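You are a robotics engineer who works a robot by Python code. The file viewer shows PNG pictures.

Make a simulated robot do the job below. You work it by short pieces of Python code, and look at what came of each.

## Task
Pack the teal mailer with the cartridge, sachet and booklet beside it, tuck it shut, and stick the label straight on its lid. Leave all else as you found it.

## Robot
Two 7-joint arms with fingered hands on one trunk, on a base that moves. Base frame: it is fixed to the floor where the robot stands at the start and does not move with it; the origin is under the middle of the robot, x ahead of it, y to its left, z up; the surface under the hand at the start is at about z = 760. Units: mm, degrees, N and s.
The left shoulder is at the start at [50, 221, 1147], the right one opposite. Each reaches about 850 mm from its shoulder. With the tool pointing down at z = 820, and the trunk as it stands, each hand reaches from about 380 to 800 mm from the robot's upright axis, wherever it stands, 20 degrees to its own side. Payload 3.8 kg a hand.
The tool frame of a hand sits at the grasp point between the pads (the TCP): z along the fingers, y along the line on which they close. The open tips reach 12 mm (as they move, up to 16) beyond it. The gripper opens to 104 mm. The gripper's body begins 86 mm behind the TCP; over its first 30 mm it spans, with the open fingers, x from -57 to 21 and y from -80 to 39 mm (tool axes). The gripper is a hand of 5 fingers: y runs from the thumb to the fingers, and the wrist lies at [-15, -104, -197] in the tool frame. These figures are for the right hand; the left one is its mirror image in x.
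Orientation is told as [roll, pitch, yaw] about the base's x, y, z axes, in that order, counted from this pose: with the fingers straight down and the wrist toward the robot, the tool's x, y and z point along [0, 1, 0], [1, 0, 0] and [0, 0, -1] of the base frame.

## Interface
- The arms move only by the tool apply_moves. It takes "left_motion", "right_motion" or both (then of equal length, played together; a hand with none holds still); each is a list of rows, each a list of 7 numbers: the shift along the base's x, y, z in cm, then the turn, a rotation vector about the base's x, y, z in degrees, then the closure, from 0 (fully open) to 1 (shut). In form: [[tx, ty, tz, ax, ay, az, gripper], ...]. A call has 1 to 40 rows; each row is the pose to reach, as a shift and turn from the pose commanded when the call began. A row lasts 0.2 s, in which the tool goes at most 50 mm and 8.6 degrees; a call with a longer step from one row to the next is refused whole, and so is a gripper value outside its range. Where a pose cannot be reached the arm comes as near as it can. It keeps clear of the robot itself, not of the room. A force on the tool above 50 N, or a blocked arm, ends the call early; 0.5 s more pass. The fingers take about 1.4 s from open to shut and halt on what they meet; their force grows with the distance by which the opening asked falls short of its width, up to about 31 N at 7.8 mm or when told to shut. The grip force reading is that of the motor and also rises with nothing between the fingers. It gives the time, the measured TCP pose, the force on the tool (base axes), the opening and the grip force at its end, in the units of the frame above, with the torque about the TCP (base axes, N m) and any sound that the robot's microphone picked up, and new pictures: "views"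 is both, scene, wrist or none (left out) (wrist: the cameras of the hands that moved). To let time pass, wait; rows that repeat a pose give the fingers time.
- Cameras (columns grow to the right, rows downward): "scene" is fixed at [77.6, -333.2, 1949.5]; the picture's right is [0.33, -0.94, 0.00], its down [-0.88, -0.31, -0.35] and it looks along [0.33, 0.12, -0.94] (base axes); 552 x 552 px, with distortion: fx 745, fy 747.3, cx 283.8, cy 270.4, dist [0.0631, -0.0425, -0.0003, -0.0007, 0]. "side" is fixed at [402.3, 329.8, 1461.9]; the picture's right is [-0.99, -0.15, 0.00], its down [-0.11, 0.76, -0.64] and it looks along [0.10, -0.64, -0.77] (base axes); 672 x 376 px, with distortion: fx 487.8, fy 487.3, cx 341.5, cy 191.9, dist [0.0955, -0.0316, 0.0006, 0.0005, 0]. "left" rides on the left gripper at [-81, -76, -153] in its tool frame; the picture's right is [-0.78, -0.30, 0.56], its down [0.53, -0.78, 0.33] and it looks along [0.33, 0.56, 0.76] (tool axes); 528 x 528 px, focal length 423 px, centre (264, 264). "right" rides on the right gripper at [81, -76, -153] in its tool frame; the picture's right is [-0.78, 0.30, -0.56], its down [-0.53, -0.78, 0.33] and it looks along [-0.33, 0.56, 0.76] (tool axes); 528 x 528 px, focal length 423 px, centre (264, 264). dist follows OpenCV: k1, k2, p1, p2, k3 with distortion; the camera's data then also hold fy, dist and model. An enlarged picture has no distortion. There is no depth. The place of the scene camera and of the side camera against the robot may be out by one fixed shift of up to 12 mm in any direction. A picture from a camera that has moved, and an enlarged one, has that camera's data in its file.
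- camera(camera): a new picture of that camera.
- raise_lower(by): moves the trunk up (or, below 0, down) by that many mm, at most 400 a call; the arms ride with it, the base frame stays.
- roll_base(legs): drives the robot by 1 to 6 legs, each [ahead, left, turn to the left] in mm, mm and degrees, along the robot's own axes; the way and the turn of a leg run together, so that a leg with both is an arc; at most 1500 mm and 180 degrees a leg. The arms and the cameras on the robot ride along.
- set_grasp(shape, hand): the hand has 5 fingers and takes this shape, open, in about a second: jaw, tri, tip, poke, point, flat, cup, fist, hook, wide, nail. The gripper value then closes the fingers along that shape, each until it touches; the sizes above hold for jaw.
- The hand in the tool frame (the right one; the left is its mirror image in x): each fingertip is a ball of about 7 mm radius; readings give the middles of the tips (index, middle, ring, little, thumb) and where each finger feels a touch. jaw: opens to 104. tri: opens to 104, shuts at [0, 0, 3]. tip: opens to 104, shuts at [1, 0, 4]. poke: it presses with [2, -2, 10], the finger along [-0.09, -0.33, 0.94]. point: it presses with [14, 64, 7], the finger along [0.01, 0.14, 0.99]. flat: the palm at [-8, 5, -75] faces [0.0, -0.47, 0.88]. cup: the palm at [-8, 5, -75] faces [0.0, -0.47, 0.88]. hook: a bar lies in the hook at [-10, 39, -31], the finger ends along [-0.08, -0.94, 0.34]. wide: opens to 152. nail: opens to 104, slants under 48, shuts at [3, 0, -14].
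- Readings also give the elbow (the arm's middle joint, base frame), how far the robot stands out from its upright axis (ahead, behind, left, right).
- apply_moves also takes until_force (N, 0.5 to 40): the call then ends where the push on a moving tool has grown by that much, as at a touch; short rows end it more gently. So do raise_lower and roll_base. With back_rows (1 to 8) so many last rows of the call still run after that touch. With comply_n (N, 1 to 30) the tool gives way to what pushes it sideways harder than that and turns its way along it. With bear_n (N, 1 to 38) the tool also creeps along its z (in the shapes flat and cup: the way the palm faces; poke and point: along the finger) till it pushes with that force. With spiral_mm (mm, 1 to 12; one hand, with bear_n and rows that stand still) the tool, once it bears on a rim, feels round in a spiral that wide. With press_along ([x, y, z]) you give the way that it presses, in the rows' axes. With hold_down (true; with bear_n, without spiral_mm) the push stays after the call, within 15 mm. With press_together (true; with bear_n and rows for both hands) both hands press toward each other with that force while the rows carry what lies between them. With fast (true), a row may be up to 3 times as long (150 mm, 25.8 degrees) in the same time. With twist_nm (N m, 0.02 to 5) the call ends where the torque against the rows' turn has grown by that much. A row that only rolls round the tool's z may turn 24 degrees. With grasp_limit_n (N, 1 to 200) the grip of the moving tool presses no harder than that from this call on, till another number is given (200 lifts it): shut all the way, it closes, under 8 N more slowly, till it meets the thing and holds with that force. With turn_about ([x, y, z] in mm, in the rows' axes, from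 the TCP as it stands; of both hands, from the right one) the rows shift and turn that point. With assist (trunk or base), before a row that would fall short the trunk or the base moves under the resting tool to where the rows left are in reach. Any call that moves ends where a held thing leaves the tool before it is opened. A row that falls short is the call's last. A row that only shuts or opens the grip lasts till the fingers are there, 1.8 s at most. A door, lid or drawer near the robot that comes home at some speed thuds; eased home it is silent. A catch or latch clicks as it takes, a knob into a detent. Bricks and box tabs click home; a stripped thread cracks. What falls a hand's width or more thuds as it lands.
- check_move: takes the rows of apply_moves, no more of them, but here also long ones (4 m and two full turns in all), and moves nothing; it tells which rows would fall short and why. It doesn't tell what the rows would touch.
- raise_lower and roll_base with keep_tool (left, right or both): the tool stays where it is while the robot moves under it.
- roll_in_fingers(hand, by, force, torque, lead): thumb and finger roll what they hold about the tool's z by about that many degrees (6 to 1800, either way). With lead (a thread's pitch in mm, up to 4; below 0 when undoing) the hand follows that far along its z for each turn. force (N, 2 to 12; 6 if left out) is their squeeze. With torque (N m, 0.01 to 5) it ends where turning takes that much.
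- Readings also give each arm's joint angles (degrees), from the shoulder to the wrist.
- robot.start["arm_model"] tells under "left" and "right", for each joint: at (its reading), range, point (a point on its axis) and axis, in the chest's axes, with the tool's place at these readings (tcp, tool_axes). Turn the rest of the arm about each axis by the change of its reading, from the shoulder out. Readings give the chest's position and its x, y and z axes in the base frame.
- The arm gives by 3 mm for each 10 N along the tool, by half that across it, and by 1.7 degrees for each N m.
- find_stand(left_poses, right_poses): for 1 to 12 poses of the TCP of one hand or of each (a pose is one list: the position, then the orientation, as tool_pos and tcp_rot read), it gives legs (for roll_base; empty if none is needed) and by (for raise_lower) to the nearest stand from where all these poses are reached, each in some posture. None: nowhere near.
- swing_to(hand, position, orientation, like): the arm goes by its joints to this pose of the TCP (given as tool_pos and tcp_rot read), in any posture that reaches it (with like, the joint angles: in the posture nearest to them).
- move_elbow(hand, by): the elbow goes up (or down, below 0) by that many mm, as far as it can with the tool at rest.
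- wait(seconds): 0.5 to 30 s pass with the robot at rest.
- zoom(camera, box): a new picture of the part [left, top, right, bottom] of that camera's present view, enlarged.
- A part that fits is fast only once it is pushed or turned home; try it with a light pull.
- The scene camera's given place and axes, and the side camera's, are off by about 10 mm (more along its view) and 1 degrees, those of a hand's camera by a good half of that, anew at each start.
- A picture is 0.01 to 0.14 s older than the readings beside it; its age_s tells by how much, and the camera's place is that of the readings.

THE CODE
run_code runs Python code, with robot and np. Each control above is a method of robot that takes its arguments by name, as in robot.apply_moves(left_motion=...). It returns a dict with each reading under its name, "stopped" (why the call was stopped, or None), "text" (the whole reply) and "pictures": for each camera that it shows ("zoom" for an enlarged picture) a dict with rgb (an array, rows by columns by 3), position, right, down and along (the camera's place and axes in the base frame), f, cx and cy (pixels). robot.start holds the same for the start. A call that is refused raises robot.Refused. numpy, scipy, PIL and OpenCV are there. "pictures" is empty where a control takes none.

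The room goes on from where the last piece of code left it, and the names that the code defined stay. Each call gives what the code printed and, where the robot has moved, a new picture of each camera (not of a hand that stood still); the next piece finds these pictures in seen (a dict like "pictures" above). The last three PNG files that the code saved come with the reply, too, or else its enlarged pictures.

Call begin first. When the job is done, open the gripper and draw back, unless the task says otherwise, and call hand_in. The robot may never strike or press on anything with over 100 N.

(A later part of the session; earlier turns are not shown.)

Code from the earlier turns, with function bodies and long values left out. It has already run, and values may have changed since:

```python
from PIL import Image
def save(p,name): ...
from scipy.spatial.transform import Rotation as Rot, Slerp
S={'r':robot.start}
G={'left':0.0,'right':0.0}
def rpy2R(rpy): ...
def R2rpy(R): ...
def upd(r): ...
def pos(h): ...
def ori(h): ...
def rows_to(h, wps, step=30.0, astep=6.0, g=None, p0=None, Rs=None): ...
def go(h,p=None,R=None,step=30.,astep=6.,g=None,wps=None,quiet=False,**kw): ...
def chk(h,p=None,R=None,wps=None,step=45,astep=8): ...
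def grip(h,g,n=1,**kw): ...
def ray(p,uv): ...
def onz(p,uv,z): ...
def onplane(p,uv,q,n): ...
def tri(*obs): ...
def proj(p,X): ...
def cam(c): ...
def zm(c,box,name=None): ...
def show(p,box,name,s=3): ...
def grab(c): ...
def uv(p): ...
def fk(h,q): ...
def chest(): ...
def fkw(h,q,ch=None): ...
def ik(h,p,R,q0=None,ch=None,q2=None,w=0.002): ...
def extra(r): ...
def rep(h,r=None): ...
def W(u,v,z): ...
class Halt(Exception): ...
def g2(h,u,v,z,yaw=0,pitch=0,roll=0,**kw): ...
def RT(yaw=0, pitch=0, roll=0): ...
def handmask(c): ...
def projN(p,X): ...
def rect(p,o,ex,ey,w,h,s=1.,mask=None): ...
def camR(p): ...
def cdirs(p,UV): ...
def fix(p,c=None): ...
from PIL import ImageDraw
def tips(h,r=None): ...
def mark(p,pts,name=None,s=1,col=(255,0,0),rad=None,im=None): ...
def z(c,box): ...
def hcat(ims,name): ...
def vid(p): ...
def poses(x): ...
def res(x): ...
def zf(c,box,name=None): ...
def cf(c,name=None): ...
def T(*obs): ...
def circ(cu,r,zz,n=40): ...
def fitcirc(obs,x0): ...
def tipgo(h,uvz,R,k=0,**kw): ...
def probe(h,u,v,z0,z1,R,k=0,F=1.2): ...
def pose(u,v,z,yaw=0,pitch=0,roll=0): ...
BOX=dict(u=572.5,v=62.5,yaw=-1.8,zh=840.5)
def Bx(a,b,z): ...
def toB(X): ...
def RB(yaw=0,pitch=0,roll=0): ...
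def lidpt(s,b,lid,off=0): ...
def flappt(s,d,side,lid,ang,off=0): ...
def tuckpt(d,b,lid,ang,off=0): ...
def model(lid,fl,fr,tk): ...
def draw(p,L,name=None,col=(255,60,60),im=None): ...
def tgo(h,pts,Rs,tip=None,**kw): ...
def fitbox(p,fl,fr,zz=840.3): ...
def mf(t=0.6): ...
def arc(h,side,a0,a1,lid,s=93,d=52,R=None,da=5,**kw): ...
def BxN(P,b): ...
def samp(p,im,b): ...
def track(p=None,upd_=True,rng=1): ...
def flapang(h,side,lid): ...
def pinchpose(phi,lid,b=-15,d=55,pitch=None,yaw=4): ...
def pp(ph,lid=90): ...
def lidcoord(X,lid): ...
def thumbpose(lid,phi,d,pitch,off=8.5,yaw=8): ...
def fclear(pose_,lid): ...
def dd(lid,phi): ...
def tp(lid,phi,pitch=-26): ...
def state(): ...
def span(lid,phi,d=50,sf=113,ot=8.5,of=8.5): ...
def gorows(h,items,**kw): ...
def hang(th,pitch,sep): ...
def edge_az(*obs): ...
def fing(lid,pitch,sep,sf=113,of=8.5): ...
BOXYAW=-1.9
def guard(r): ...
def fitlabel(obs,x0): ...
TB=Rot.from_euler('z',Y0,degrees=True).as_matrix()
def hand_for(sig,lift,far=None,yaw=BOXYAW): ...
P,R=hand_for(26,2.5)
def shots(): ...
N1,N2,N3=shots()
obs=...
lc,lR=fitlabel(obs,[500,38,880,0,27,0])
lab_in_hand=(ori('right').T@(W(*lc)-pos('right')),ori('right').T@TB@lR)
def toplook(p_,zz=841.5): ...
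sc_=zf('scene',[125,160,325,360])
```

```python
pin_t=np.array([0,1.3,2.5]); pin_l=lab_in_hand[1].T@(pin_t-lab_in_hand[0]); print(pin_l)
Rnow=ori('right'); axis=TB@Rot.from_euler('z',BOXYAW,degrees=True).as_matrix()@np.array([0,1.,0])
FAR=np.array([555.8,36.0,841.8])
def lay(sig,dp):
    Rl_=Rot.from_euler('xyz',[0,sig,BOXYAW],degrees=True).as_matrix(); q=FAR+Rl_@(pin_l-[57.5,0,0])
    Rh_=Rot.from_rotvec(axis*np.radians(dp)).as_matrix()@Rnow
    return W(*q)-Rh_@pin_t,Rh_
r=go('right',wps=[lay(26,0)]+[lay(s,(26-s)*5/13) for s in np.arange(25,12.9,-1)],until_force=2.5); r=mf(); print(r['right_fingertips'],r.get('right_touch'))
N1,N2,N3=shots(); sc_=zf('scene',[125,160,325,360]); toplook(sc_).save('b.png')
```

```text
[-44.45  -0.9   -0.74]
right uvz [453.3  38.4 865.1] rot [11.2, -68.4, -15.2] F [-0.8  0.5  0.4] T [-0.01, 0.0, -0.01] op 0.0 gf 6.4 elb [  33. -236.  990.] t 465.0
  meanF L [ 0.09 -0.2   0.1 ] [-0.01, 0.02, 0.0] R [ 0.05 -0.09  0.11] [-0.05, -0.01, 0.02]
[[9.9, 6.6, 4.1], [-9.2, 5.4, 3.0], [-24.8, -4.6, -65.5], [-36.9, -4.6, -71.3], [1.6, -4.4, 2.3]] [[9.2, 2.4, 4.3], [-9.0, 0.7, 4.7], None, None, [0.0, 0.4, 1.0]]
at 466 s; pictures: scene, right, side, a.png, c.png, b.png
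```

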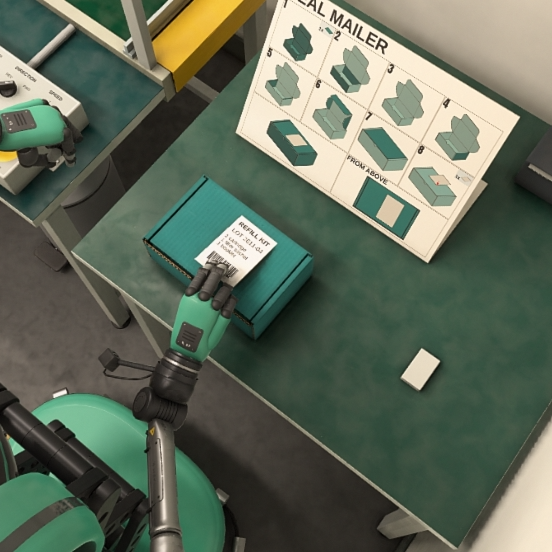

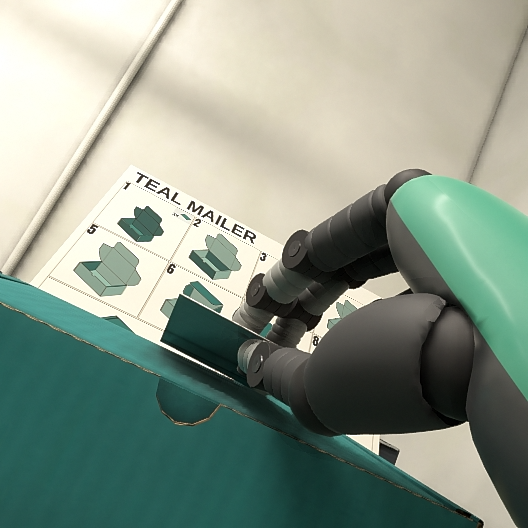

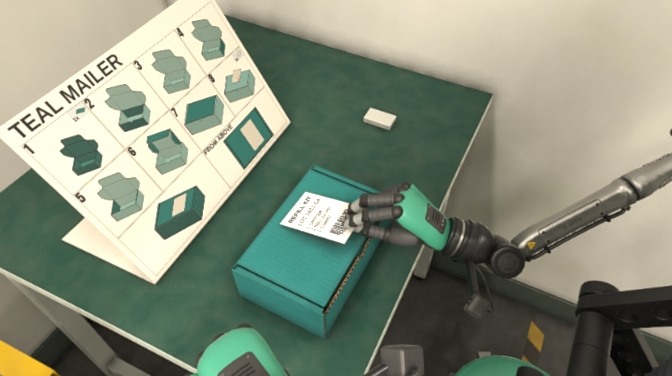

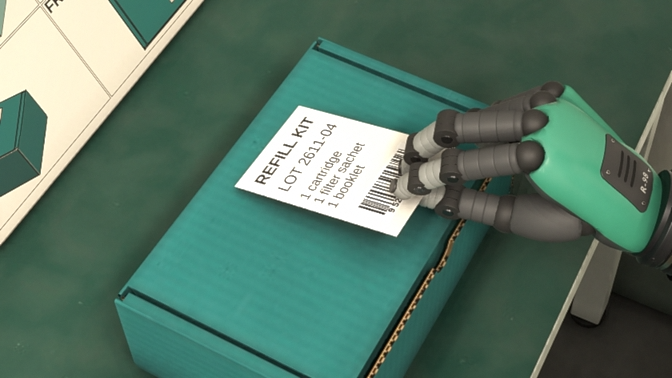

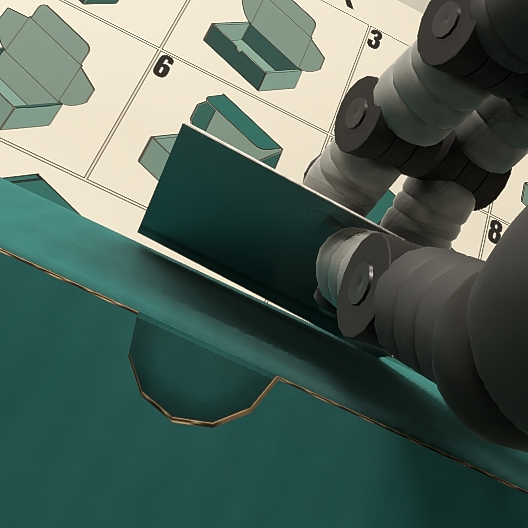

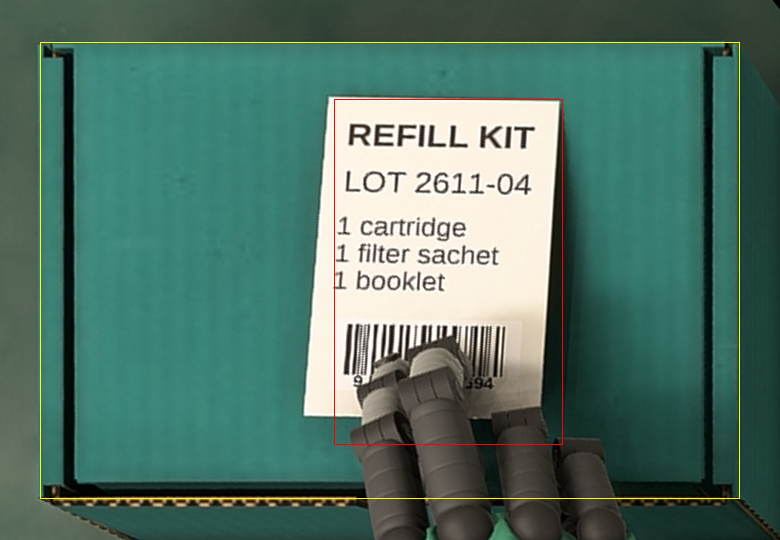

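```python
obs=[(N1,'BL',(234,186)),(N1,'BR',(299,105)),(N1,'FL',(397,237)),(N3,'FL',(184,124)),(N3,'BL',(138,232))]
def topw(x,y,zz=841.5): return proj(sc_,Bx(90-y/3,130-x/3,zz))
obs+=[(sc_,'BL',topw(329,97)),(sc_,'BR',topw(561,100)),(sc_,'FL',topw(304,415))]
lc,lR=fitlabel(obs,[500,38,855,0,13,0])
Rk=RT(-70,-25)
guard(tipgo('left',(520,200,930),Rk,step=25))
guard(tipgo('left',(544,50,880),Rk,step=15))
```

```text
label c [500.1  38.6 854.6] rpy [ 2.6 12.2 -1.7] size [114.7  76.2] res [0.9 0.2 1.1 0.9 1.1 0.2 0.4 0.4]
{'BL': array([557.8,  74.9, 844.2]), 'BR': array([554.8,  -1. , 840.8]), 'FL': array([445.4,  78.2, 868.5]), 'FR': array([442.4,   2.3, 865.1])}
left uvz [521.8 201.2 934.5] rot [-0.2, -25.0, -87.7] F [ 0.5 -0.8 -0.2] T [-0.03, 0.01, 0.01] op 0.0 gf 0.1 elb [ 175.  500. 1112.] t 467.8
left uvz [545.4  52.7 882. ] rot [-0.2, -25.0, -87.6] F [-0.6  0.3 -0.1] T [0.0, -0.02, 0.03] op 0.0 gf 0.0 elb [ 227.  400. 1080.] t 471.1
at 471 s; pictures: scene, left, side
```

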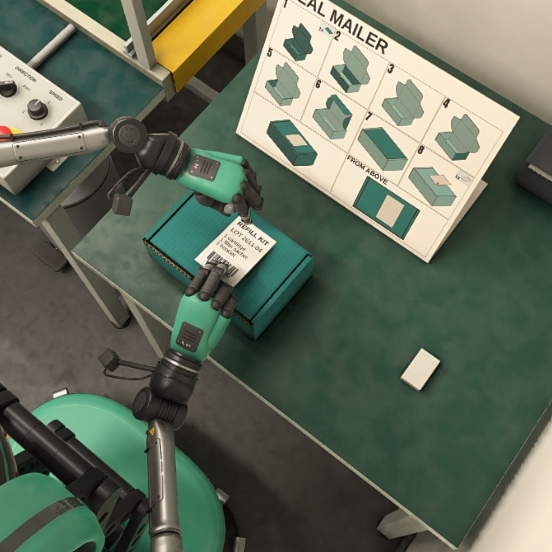

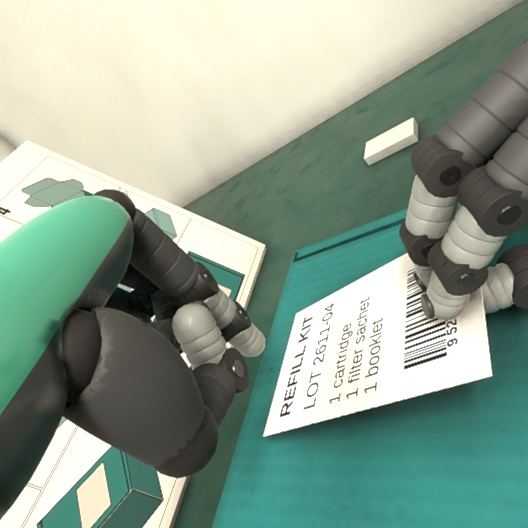

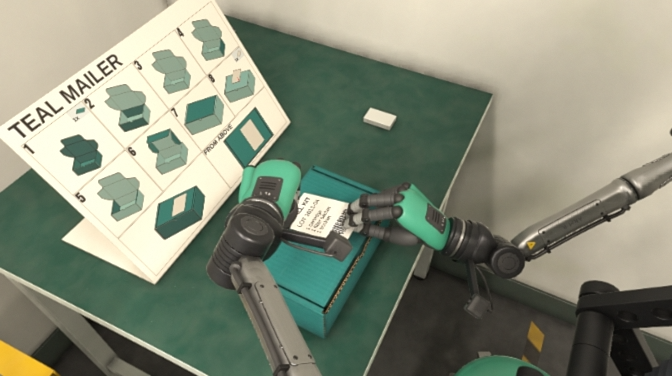

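```python
guard(tipgo('left',(545,40,860),Rk,step=8))
r=tipgo('left',(545,40,847),Rk,step=1.2,until_force=1.3); print(uv(tips('left')[0]),r.get('left_touch'))
r=upd(robot.apply_moves(left_motion=[[0,0,0,0,0,0,0]]*3,bear_n=2.5,press_along=[0,0,-1],hold_down=True)); rep('left'); print(uv(tips('left')[0]),r.get('left_touch'))
r=mf(); print(r.get('right_touch'))
zf('right',[100,240,330,470],'a.png'); sc_=zf('scene',[125,160,325,360]); toplook(sc_).save('b.png')
```

```text
left uvz [546.6  45.  863.3] rot [0.2, -24.8, -87.7] F [-0.1 -0.3 -0.2] T [0.0, -0.03, 0.01] op 0.0 gf 0.0 elb [ 227.  383. 1072.] t 472.2
left uvz [544.8  43.3 854.2] rot [0.2, -24.8, -87.8] F [ 0.6 -0.2  0.2] T [0.0, 0.01, 0.0] op 0.0 gf 0.0 elb [ 226.  382. 1070.] t 474.8
  >> stopped in row 11 (left hand): the force on the tool changed by as much as was asked; the commanded pose now lies on the row's line, as far along as the tool got
[542.86  42.25 850.47] [[-3.2, -3.4, 7.8], None, None, None, None]
left uvz [544.6  41.8 851.5] rot [0.2, -25.0, -87.9] F [-0.1 -1.3  2.4] T [-0.04, 0.0, 0.01] op 0.0 gf 0.0 elb [ 225.  380. 1068.] t 475.9
[542.96  39.75 848.73] [[-3.7, 0.0, 9.1], None, None, None, None]
  meanF L [-0.04  0.16  3.11] [-0.01, -0.02, 0.02] R [-0.32  0.33 -0.41] [-0.02, 0.05, 0.0]
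[[7.5, 1.7, 5.2], [-9.1, 2.1, 3.9], None, None, [-0.1, 1.3, 2.0]]
at 476 s; pictures: scene, left, side, a.png, b.png
```

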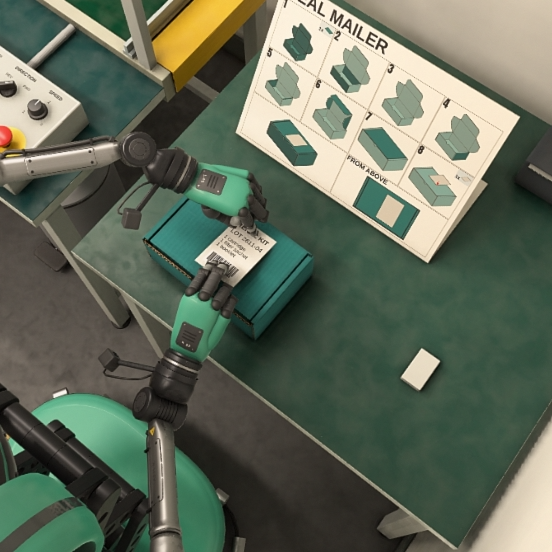

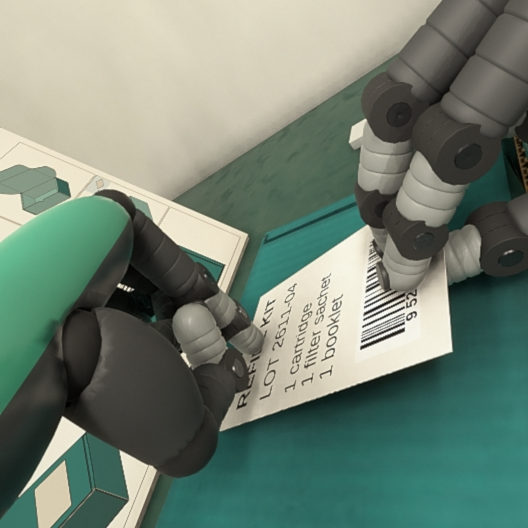

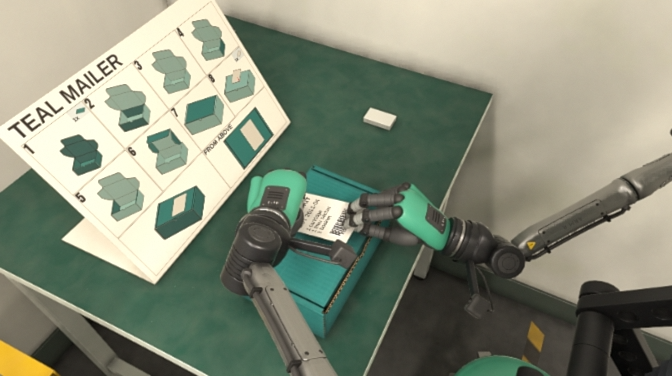

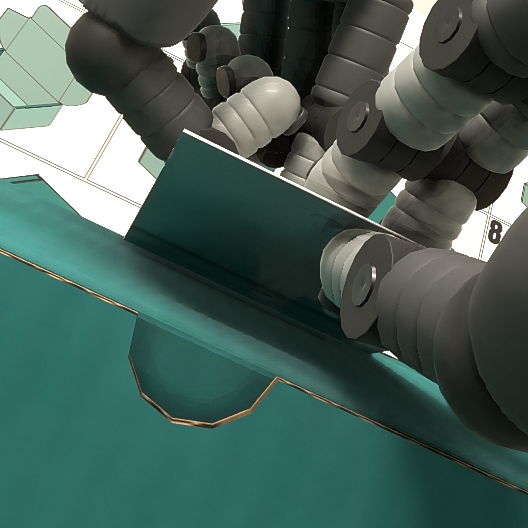

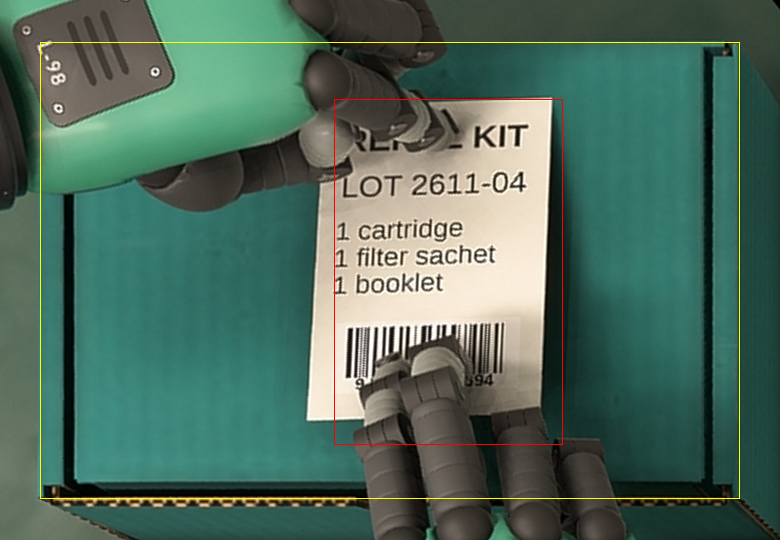

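```python
def toplook2(zz=841.5,name='b.png'):
    p_=zf('scene',[180,190,300,310])
    im=Image.fromarray(rect(p_,Bx(85,45,zz),-(Bx(0,1,0)-Bx(0,0,0)),-(Bx(1,0,0)-Bx(0,0,0)),130,170,5)); d=ImageDraw.Draw(im)
    def px(a,b): return ((45-b)*5,(85-a)*5)
    d.line([px(56.7,18.5),px(56.7,-57.5),px(-58.3,-57.5),px(-58.3,18.5),px(56.7,18.5)],fill=(255,0,0)); im.save(name); return p_
toplook2(name='a.png')
r=go('right',pos('right')+W(0,2.5,0),step=0.6); r=mf()
toplook2()
```

```text
right uvz [452.9  40.7 864.7] rot [11.1, -68.4, -15.1] F [-0.6 -0.4  0.6] T [-0.03, -0.01, -0.04] op 0.0 gf 6.2 elb [  35. -231.  989.] t 477.8
  meanF L [ 1.03 -0.61  2.95] [-0.02, 0.02, 0.04] R [-0.54 -0.07 -0.4 ] [-0.02, -0.03, 0.0]
at 478 s; pictures: scene, side, a.png, b.png
```

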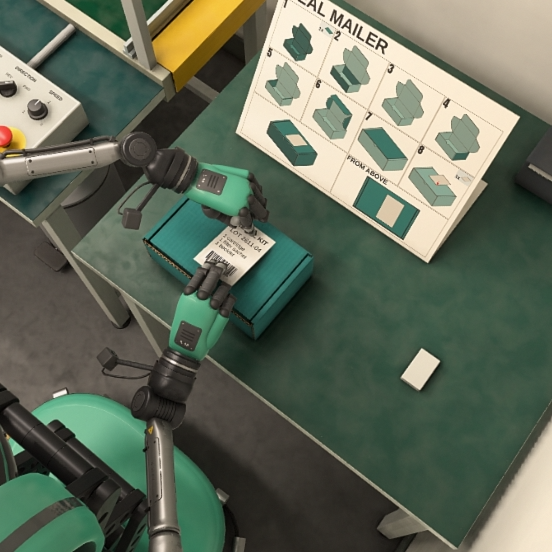

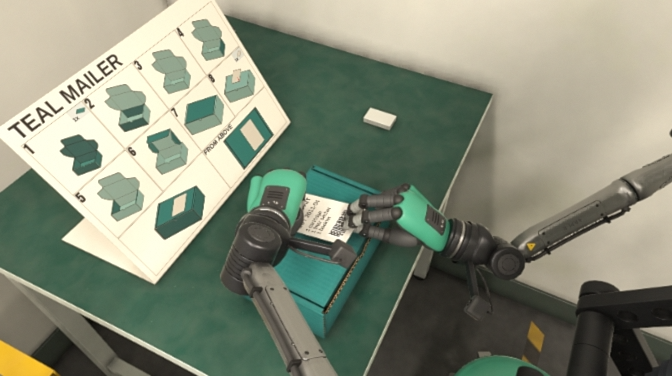

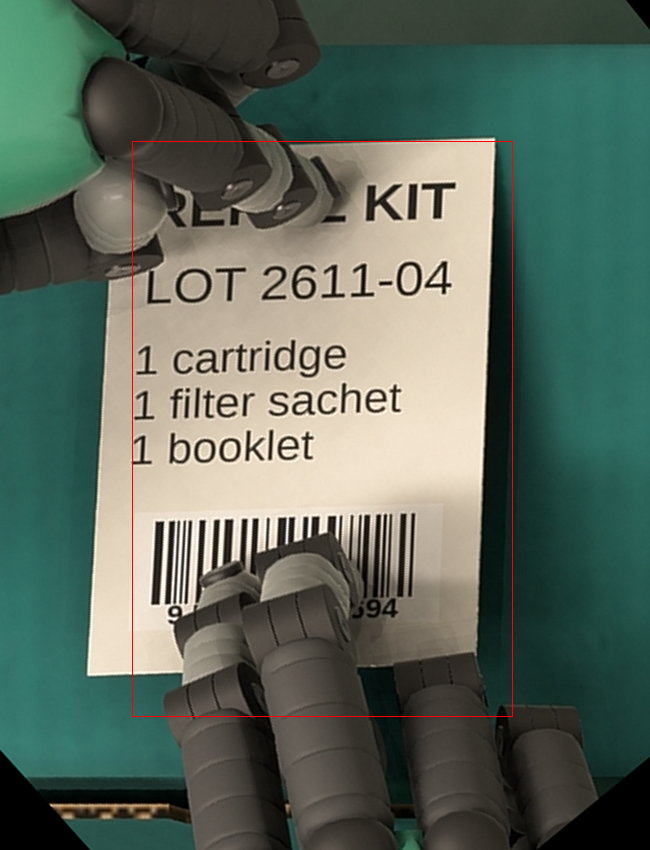

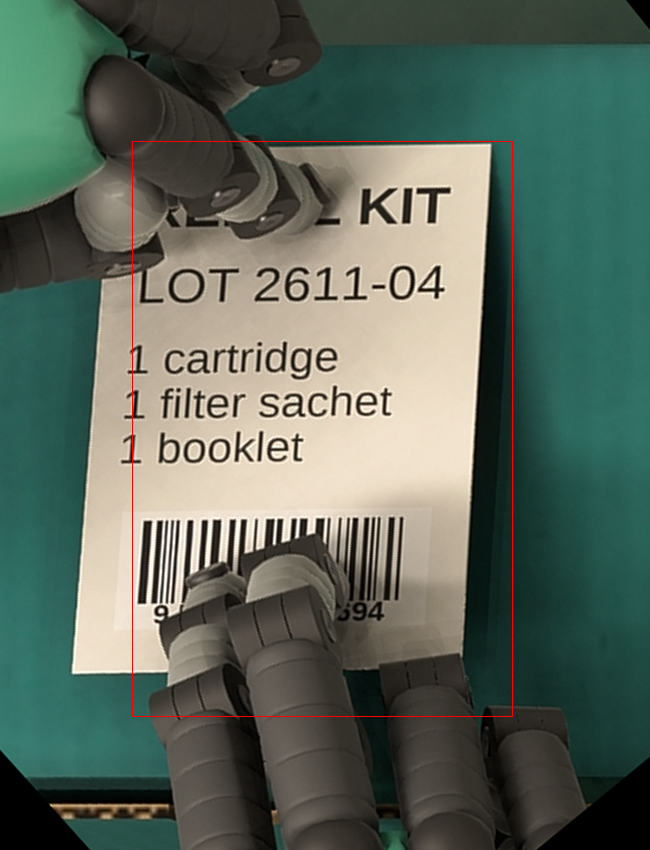

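```python
def both(dl,dr,n=6,gl=None,gr=None,**kw):
    L=[[float(x) for x in np.array(dl)*(i+1)/n/10]+[0,0,0,G['left']] for i in range(n)]
    Rr=[[float(x) for x in np.array(dr)*(i+1)/n/10]+[0,0,0,G['right']] for i in range(n)]
    r=upd(robot.apply_moves(left_motion=L,right_motion=Rr,**kw)); rep('left'); rep('right'); return r
r=both(W(0,-4.6,0.2),W(0,-3.2,0)); r=mf()
toplook2()
```

```text
left uvz [544.7  38.7 852.3] rot [-0.2, -25.1, -87.4] F [0.6 1.4 3. ] T [0.02, -0.02, 0.02] op 0.0 gf 0.2 elb [ 224.  378. 1070.] t 479.9
right uvz [453.3  37.1 863. ] rot [11.1, -68.4, -15.1] F [-0.6  0.3 -0.7] T [-0.02, -0.05, 0.01] op 0.0 gf 6.0 elb [  35. -232.  989.] t 479.9
  meanF L [0.42 1.2  2.73] [-0.01, -0.01, 0.02] R [-0.95 -0.04  0.06] [-0.03, -0.01, 0.04]
at 480 s; pictures: scene, left, side, b.png
```

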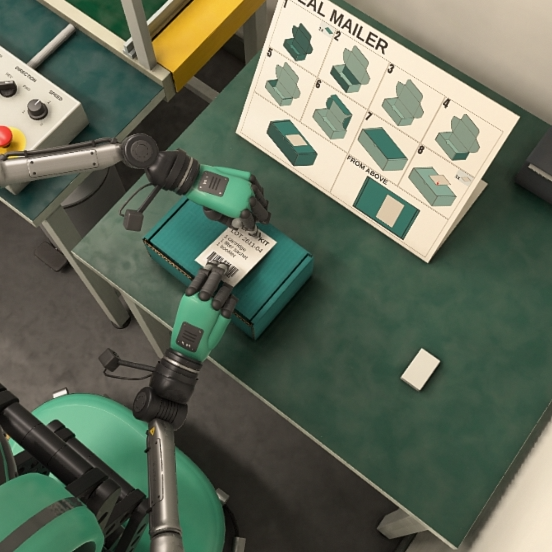

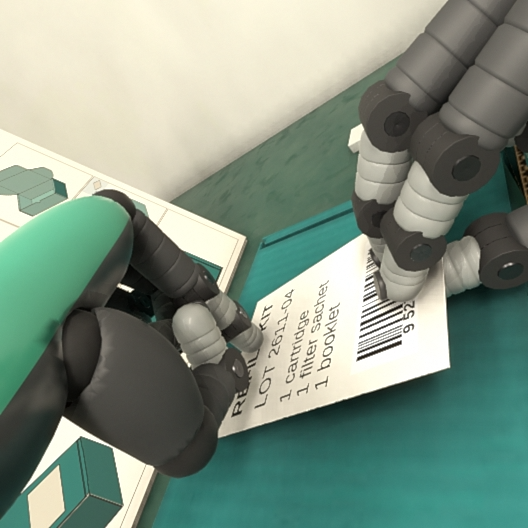

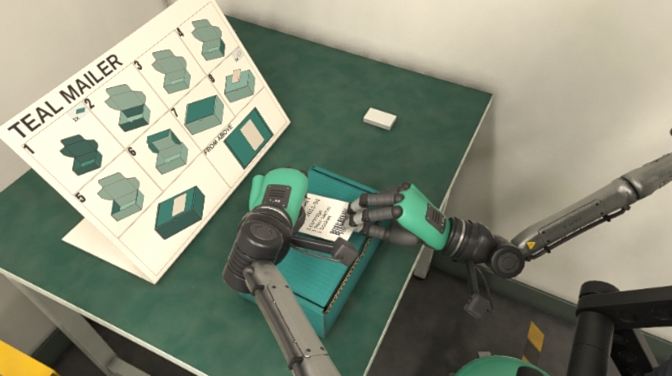

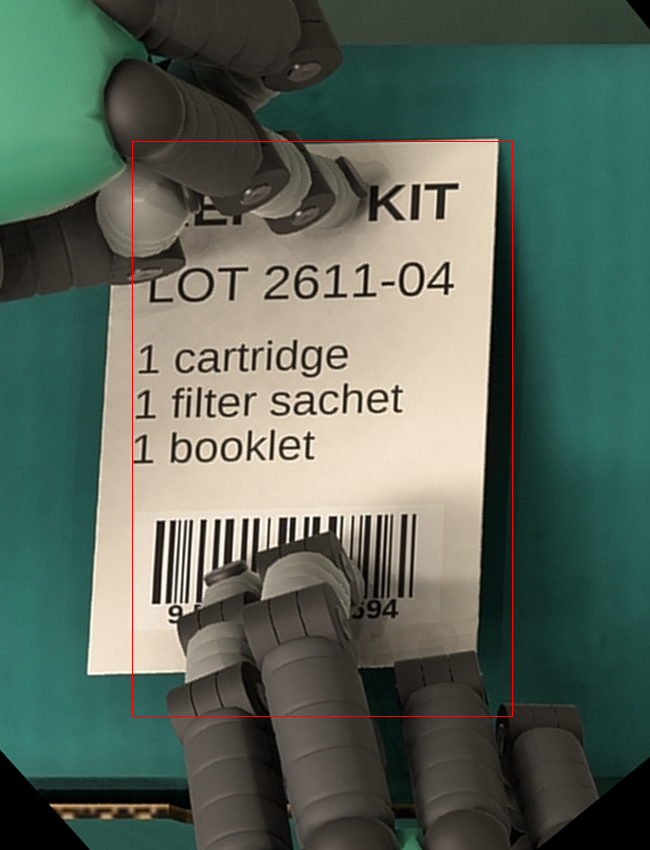

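```python
r=go('right',pos('right')+W(0,3.2,0),step=0.6); r=mf()
toplook2()
```

```text
right uvz [452.9  41.  864.2] rot [11.1, -68.4, -15.2] F [ 0.2 -0.8 -0.6] T [0.0, -0.01, -0.02] op 0.0 gf 5.2 elb [  32. -233.  987.] t 482.2
  meanF L [0.24 1.15 2.59] [0.0, -0.01, 0.01] R [ 0.2  -0.61  0.07] [-0.04, -0.05, 0.0]
at 483 s; pictures: scene, side, b.png
```

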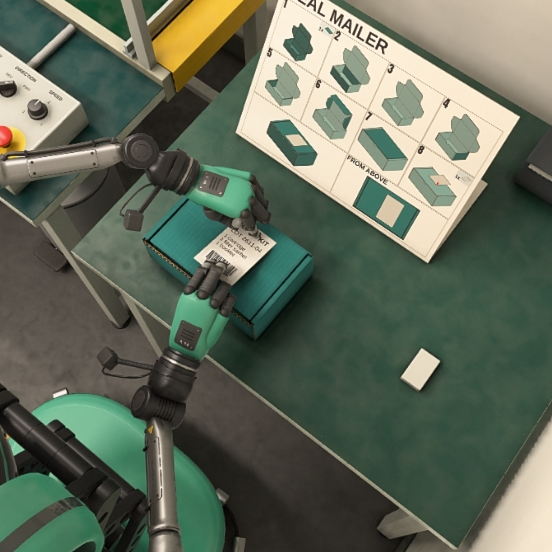

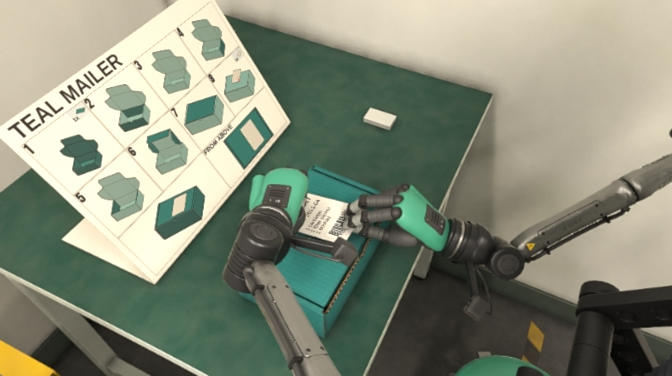

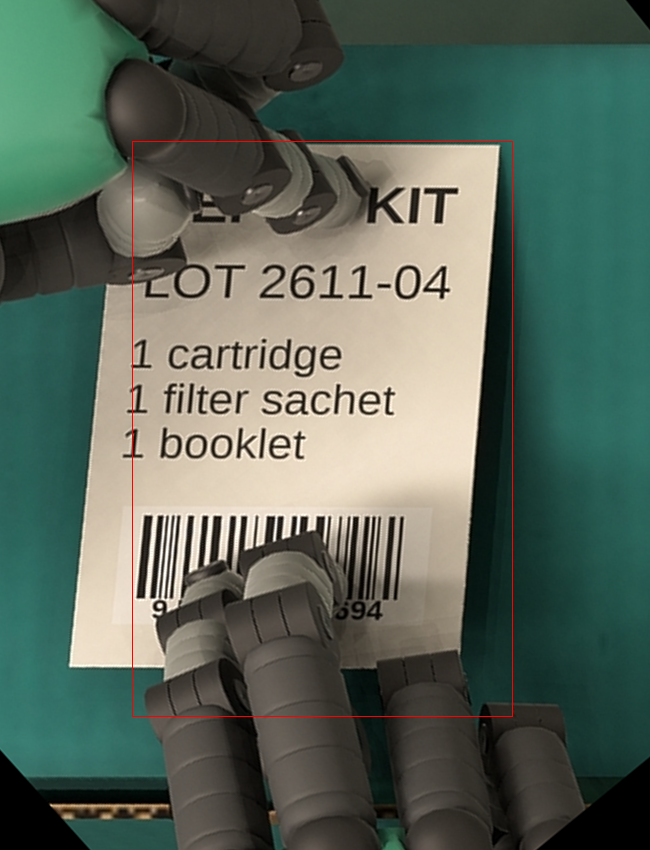

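```python
r=go('right',pos('right')+W(0,-1.3,0),step=0.5)
r=upd(robot.apply_moves(left_motion=[[0,0,0,0,0,0,0]]*2,bear_n=3,press_along=[0,0,-1],hold_down=True)); rep('left')
toplook2(name='a.png')
yv=ori('right')[:,1]
rows=[[float(x) for x in yv*k/10]+[0,0,0,g] for k,g in [(0,0.98),(0.5,0.95),(1.5,0.92),(3,0.89),(4.5,0.86),(4.5,0.86)]]
r=upd(robot.apply_moves(right_motion=rows)); G['right']=0.86; rep('right'); print(np.array([uv(t) for t in tips('right')])[[0,1,4]],r.get('right_touch'))
toplook2(name='b.png'); cf('left','c.png')
```

```text
right uvz [454.2  38.8 864.5] rot [11.1, -68.4, -15.1] F [-0.5 -0.2  0.4] T [0.0, -0.03, 0.0] op 0.4 gf 5.7 elb [  38. -233.  991.] t 483.8
left uvz [544.8  38.1 851.4] rot [-0.2, -25.1, -87.4] F [-0.1  0.8  2.1] T [-0.04, 0.01, 0.0] op 0.0 gf 0.1 elb [ 224.  378. 1070.] t 484.4
right uvz [455.3  39.4 868.4] rot [11.2, -68.4, -15.2] F [-0.5  0.3 -0.4] T [0.02, -0.01, 0.0] op 15.0 gf 0.1 elb [  35. -235.  990.] t 486.5
[[462.09  49.43 880.49]
 [465.72  32.24 879.34]
 [450.91  40.26 851.62]] [None, None, None, None, [-0.4, -8.8, 2.3]]
at 487 s; pictures: scene, right, side, a.png, b.png, c.png
```

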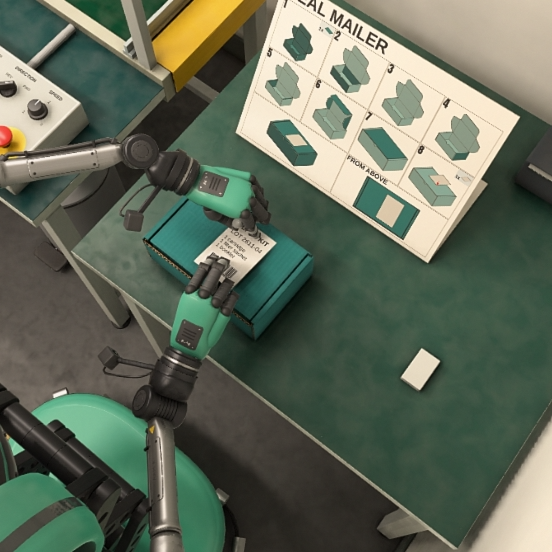

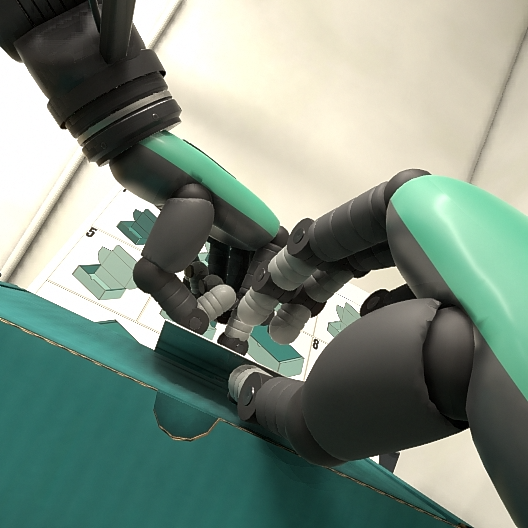

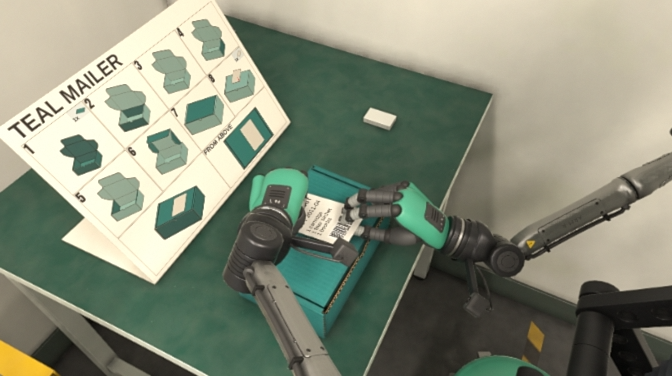

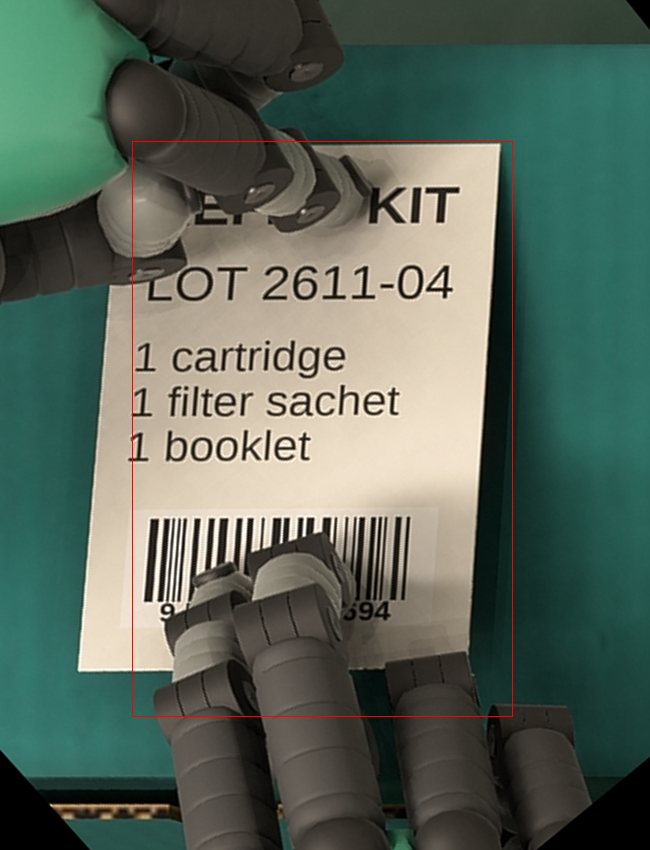

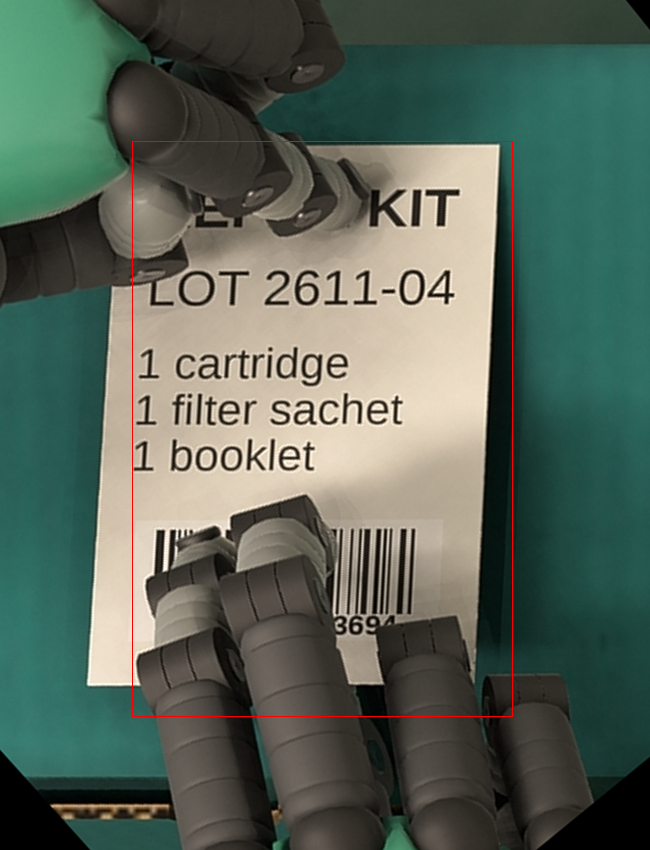

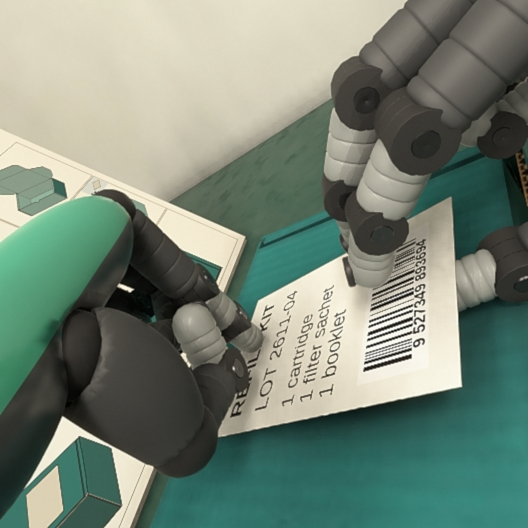

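```python
ea=Bx(1,0,0)-Bx(0,0,0)
r=go('right',pos('right')-ea*26,step=1.5); r=mf(); print(r.get('right_touch'),uv(tips('left')[0]))
guard(go('right',pos('right')-ea*25+[0,0,25],step=10))
toplook2(name='b.png'); cf('left','c.png')
```

```text
right uvz [428.1  41.6 868.3] rot [11.2, -68.4, -15.2] F [ 0.2 -0.5 -0.1] T [0.01, -0.01, 0.0] op 13.3 gf 0.0 elb [  20. -240.  988.] t 490.6
  meanF L [ 0.66 -1.07  3.58] [-0.01, 0.02, 0.03] R [-0.26  0.07  0.01] [0.01, -0.02, 0.02]
None [543.35  36.   846.85]
right uvz [403.8  40.1 892.3] rot [11.2, -68.3, -15.3] F [ 0.1 -0.1  0.5] T [-0.01, 0.04, -0.01] op 13.3 gf 0.1 elb [  -1. -254.  996.] t 492.5
at 493 s; pictures: scene, right, side, b.png, c.png
```

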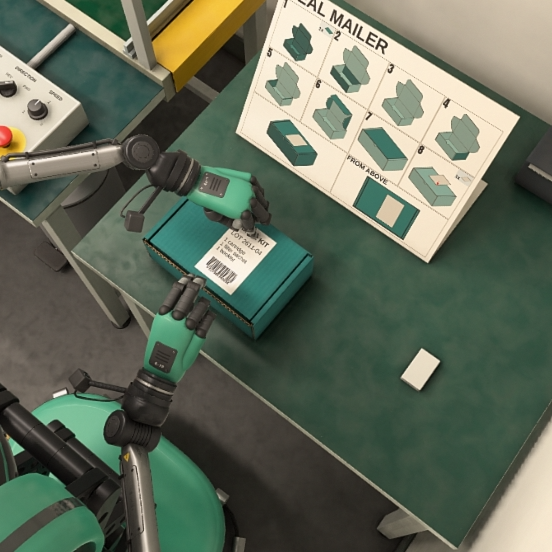

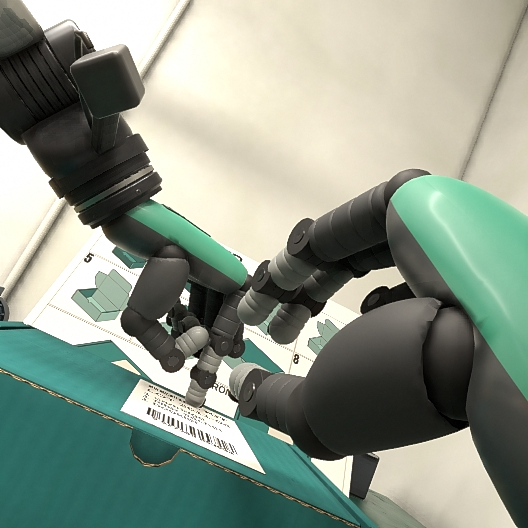

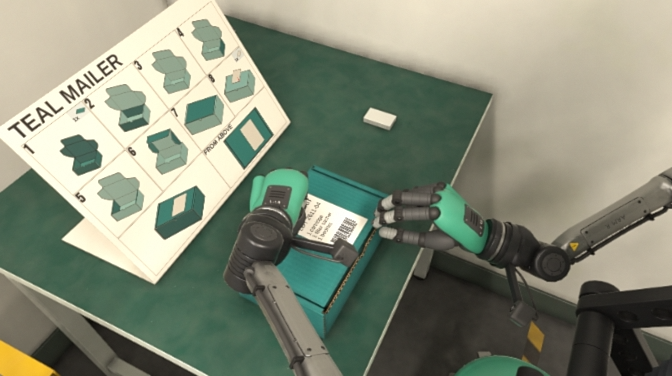

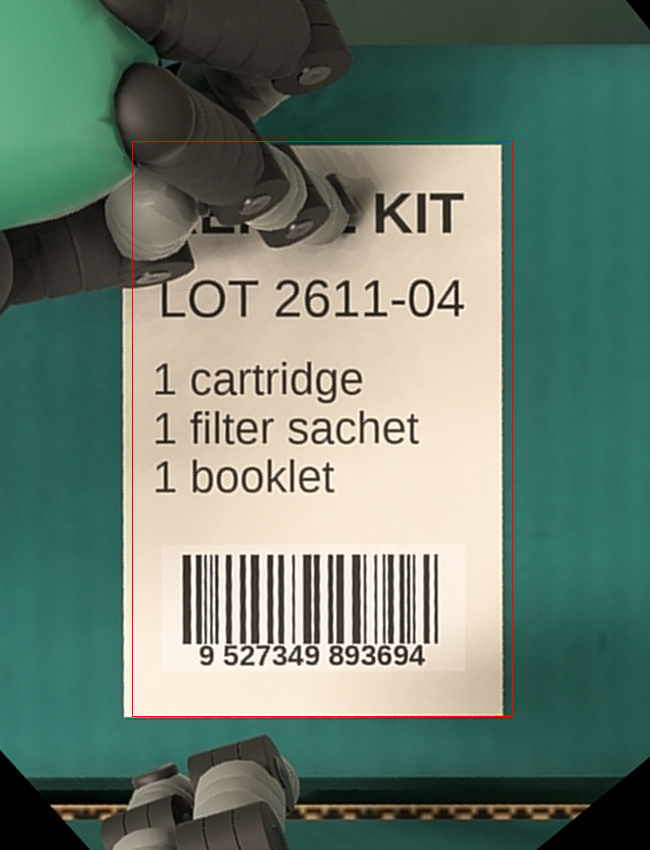

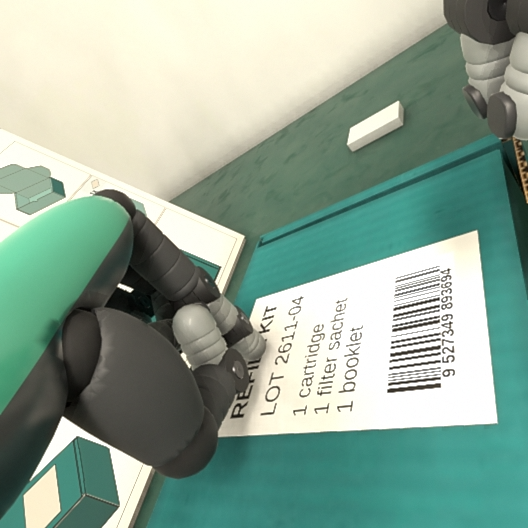

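```python
guard(go('right',wps=[(W(400,0,930),RT(10,-55)),(W(450,-170,930),RT(5,-20))],step=20,astep=5))
if uv(S['r']['right_elbow'])[1]<-340: r=upd(robot.move_elbow(hand='right',by=-50)); rep('right')
def press(F=6,n=4):
    r=upd(robot.apply_moves(left_motion=[[0,0,0,0,0,0,0]]*n,bear_n=F,press_along=[0,0,-1])); extra(r)
    print('press at',toB(tips('left')[0]).round(1),'F',uv(r['left_wrist_force']).round(1)); return r
def dab(a,b,F=6):
    guard(go('left',pos('left')+[0,0,9],step=5,quiet=True))
    guard(tgo('left',[(a,b,857)],Rk,step=15,quiet=True))
    r=tgo('left',[(a,b,845)],Rk,step=2,quiet=True,until_force=1.5)
    return press(F)
press()
dab(0,-17.5); dab(-45,-17.5)
toplook2(name='b.png')
```

```text
right uvz [ 450.  -167.9  931.8] rot [0.1, -19.9, -12.1] F [ 0.1 -0.2  0. ] T [0.01, 0.0, 0.04] op 13.3 gf 0.1 elb [  31. -401. 1136.] t 495.4
Traceback (most recent call last):
  File "code121", line 2, in <module>
    guard(go('right',wps=[(W(400,0,930),RT(10,-55)),(W(450,-170,930),RT(5,-20))],step=20,astep=5))
    ~~~~~^^^^^^^^^^^^^^^^^^^^^^^^^^^^^^^^^^^^^^^^^^^^^^^^^^^^^^^^^^^^^^^^^^^^^^^^^^^^^^^^^^^^^^^^^
  File "code97", line 8, in guard
    if e[1]<-400: raise Halt('elbow near wall')
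                  ^^^^^^^^^^^^^^^^^^^^^^^^^^^^^
Halt: elbow near wall
at 495 s; pictures: scene, right, side
```

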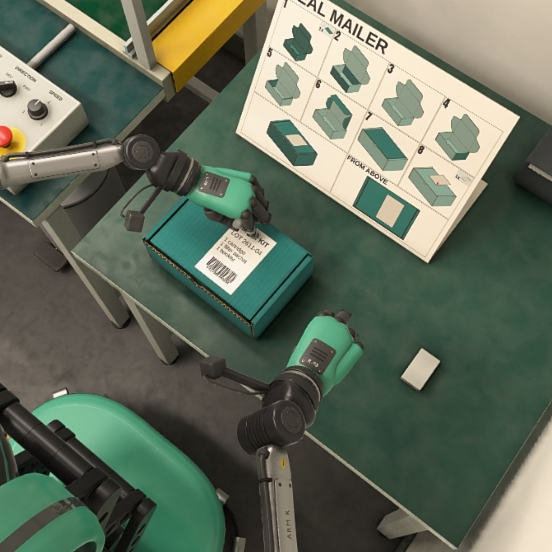

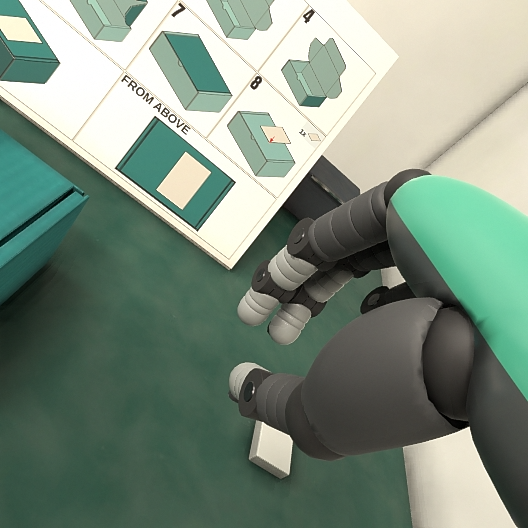

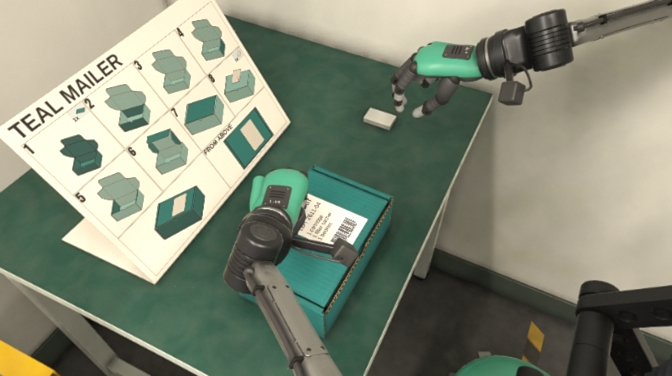

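```python
r=upd(robot.move_elbow(hand='right',by=-110)); rep('right'); guard(r)
def press(F=6,n=4):
    r=upd(robot.apply_moves(left_motion=[[0,0,0,0,0,0,0]]*n,bear_n=F,press_along=[0,0,-1])); extra(r)
    print('press at',toB(tips('left')[0]).round(1),'F',uv(r['left_wrist_force']).round(1)); return r
def dab(a,b,F=6):
    guard(go('left',pos('left')+[0,0,10],step=5,quiet=True))
    guard(tgo('left',[(a,b,857)],Rk,step=15,quiet=True))
    r=tgo('left',[(a,b,845)],Rk,step=2,quiet=True,until_force=1.5)
    return press(F)
press()
dab(0,-17.5); dab(-45,-17.5)
toplook2(name='b.png')
```

```text
right uvz [ 449.3 -168.4  933.7] rot [0.0, -20.1, -12.2] F [0.3 0.1 0.5] T [0.0, -0.03, 0.01] op 13.3 gf 0.0 elb [ -19. -308. 1032.] t 496.8
press at [ 44.2 -19.9 846.1] F [-1.2  0.8  6.5]
press at [  0.3 -17.3 847.4] F [-1.4  1.8  7.9]
press at [-44.7 -18.6 845.7] F [-0.4  0.7  5.8]
at 508 s; pictures: scene, left, side, b.png
```

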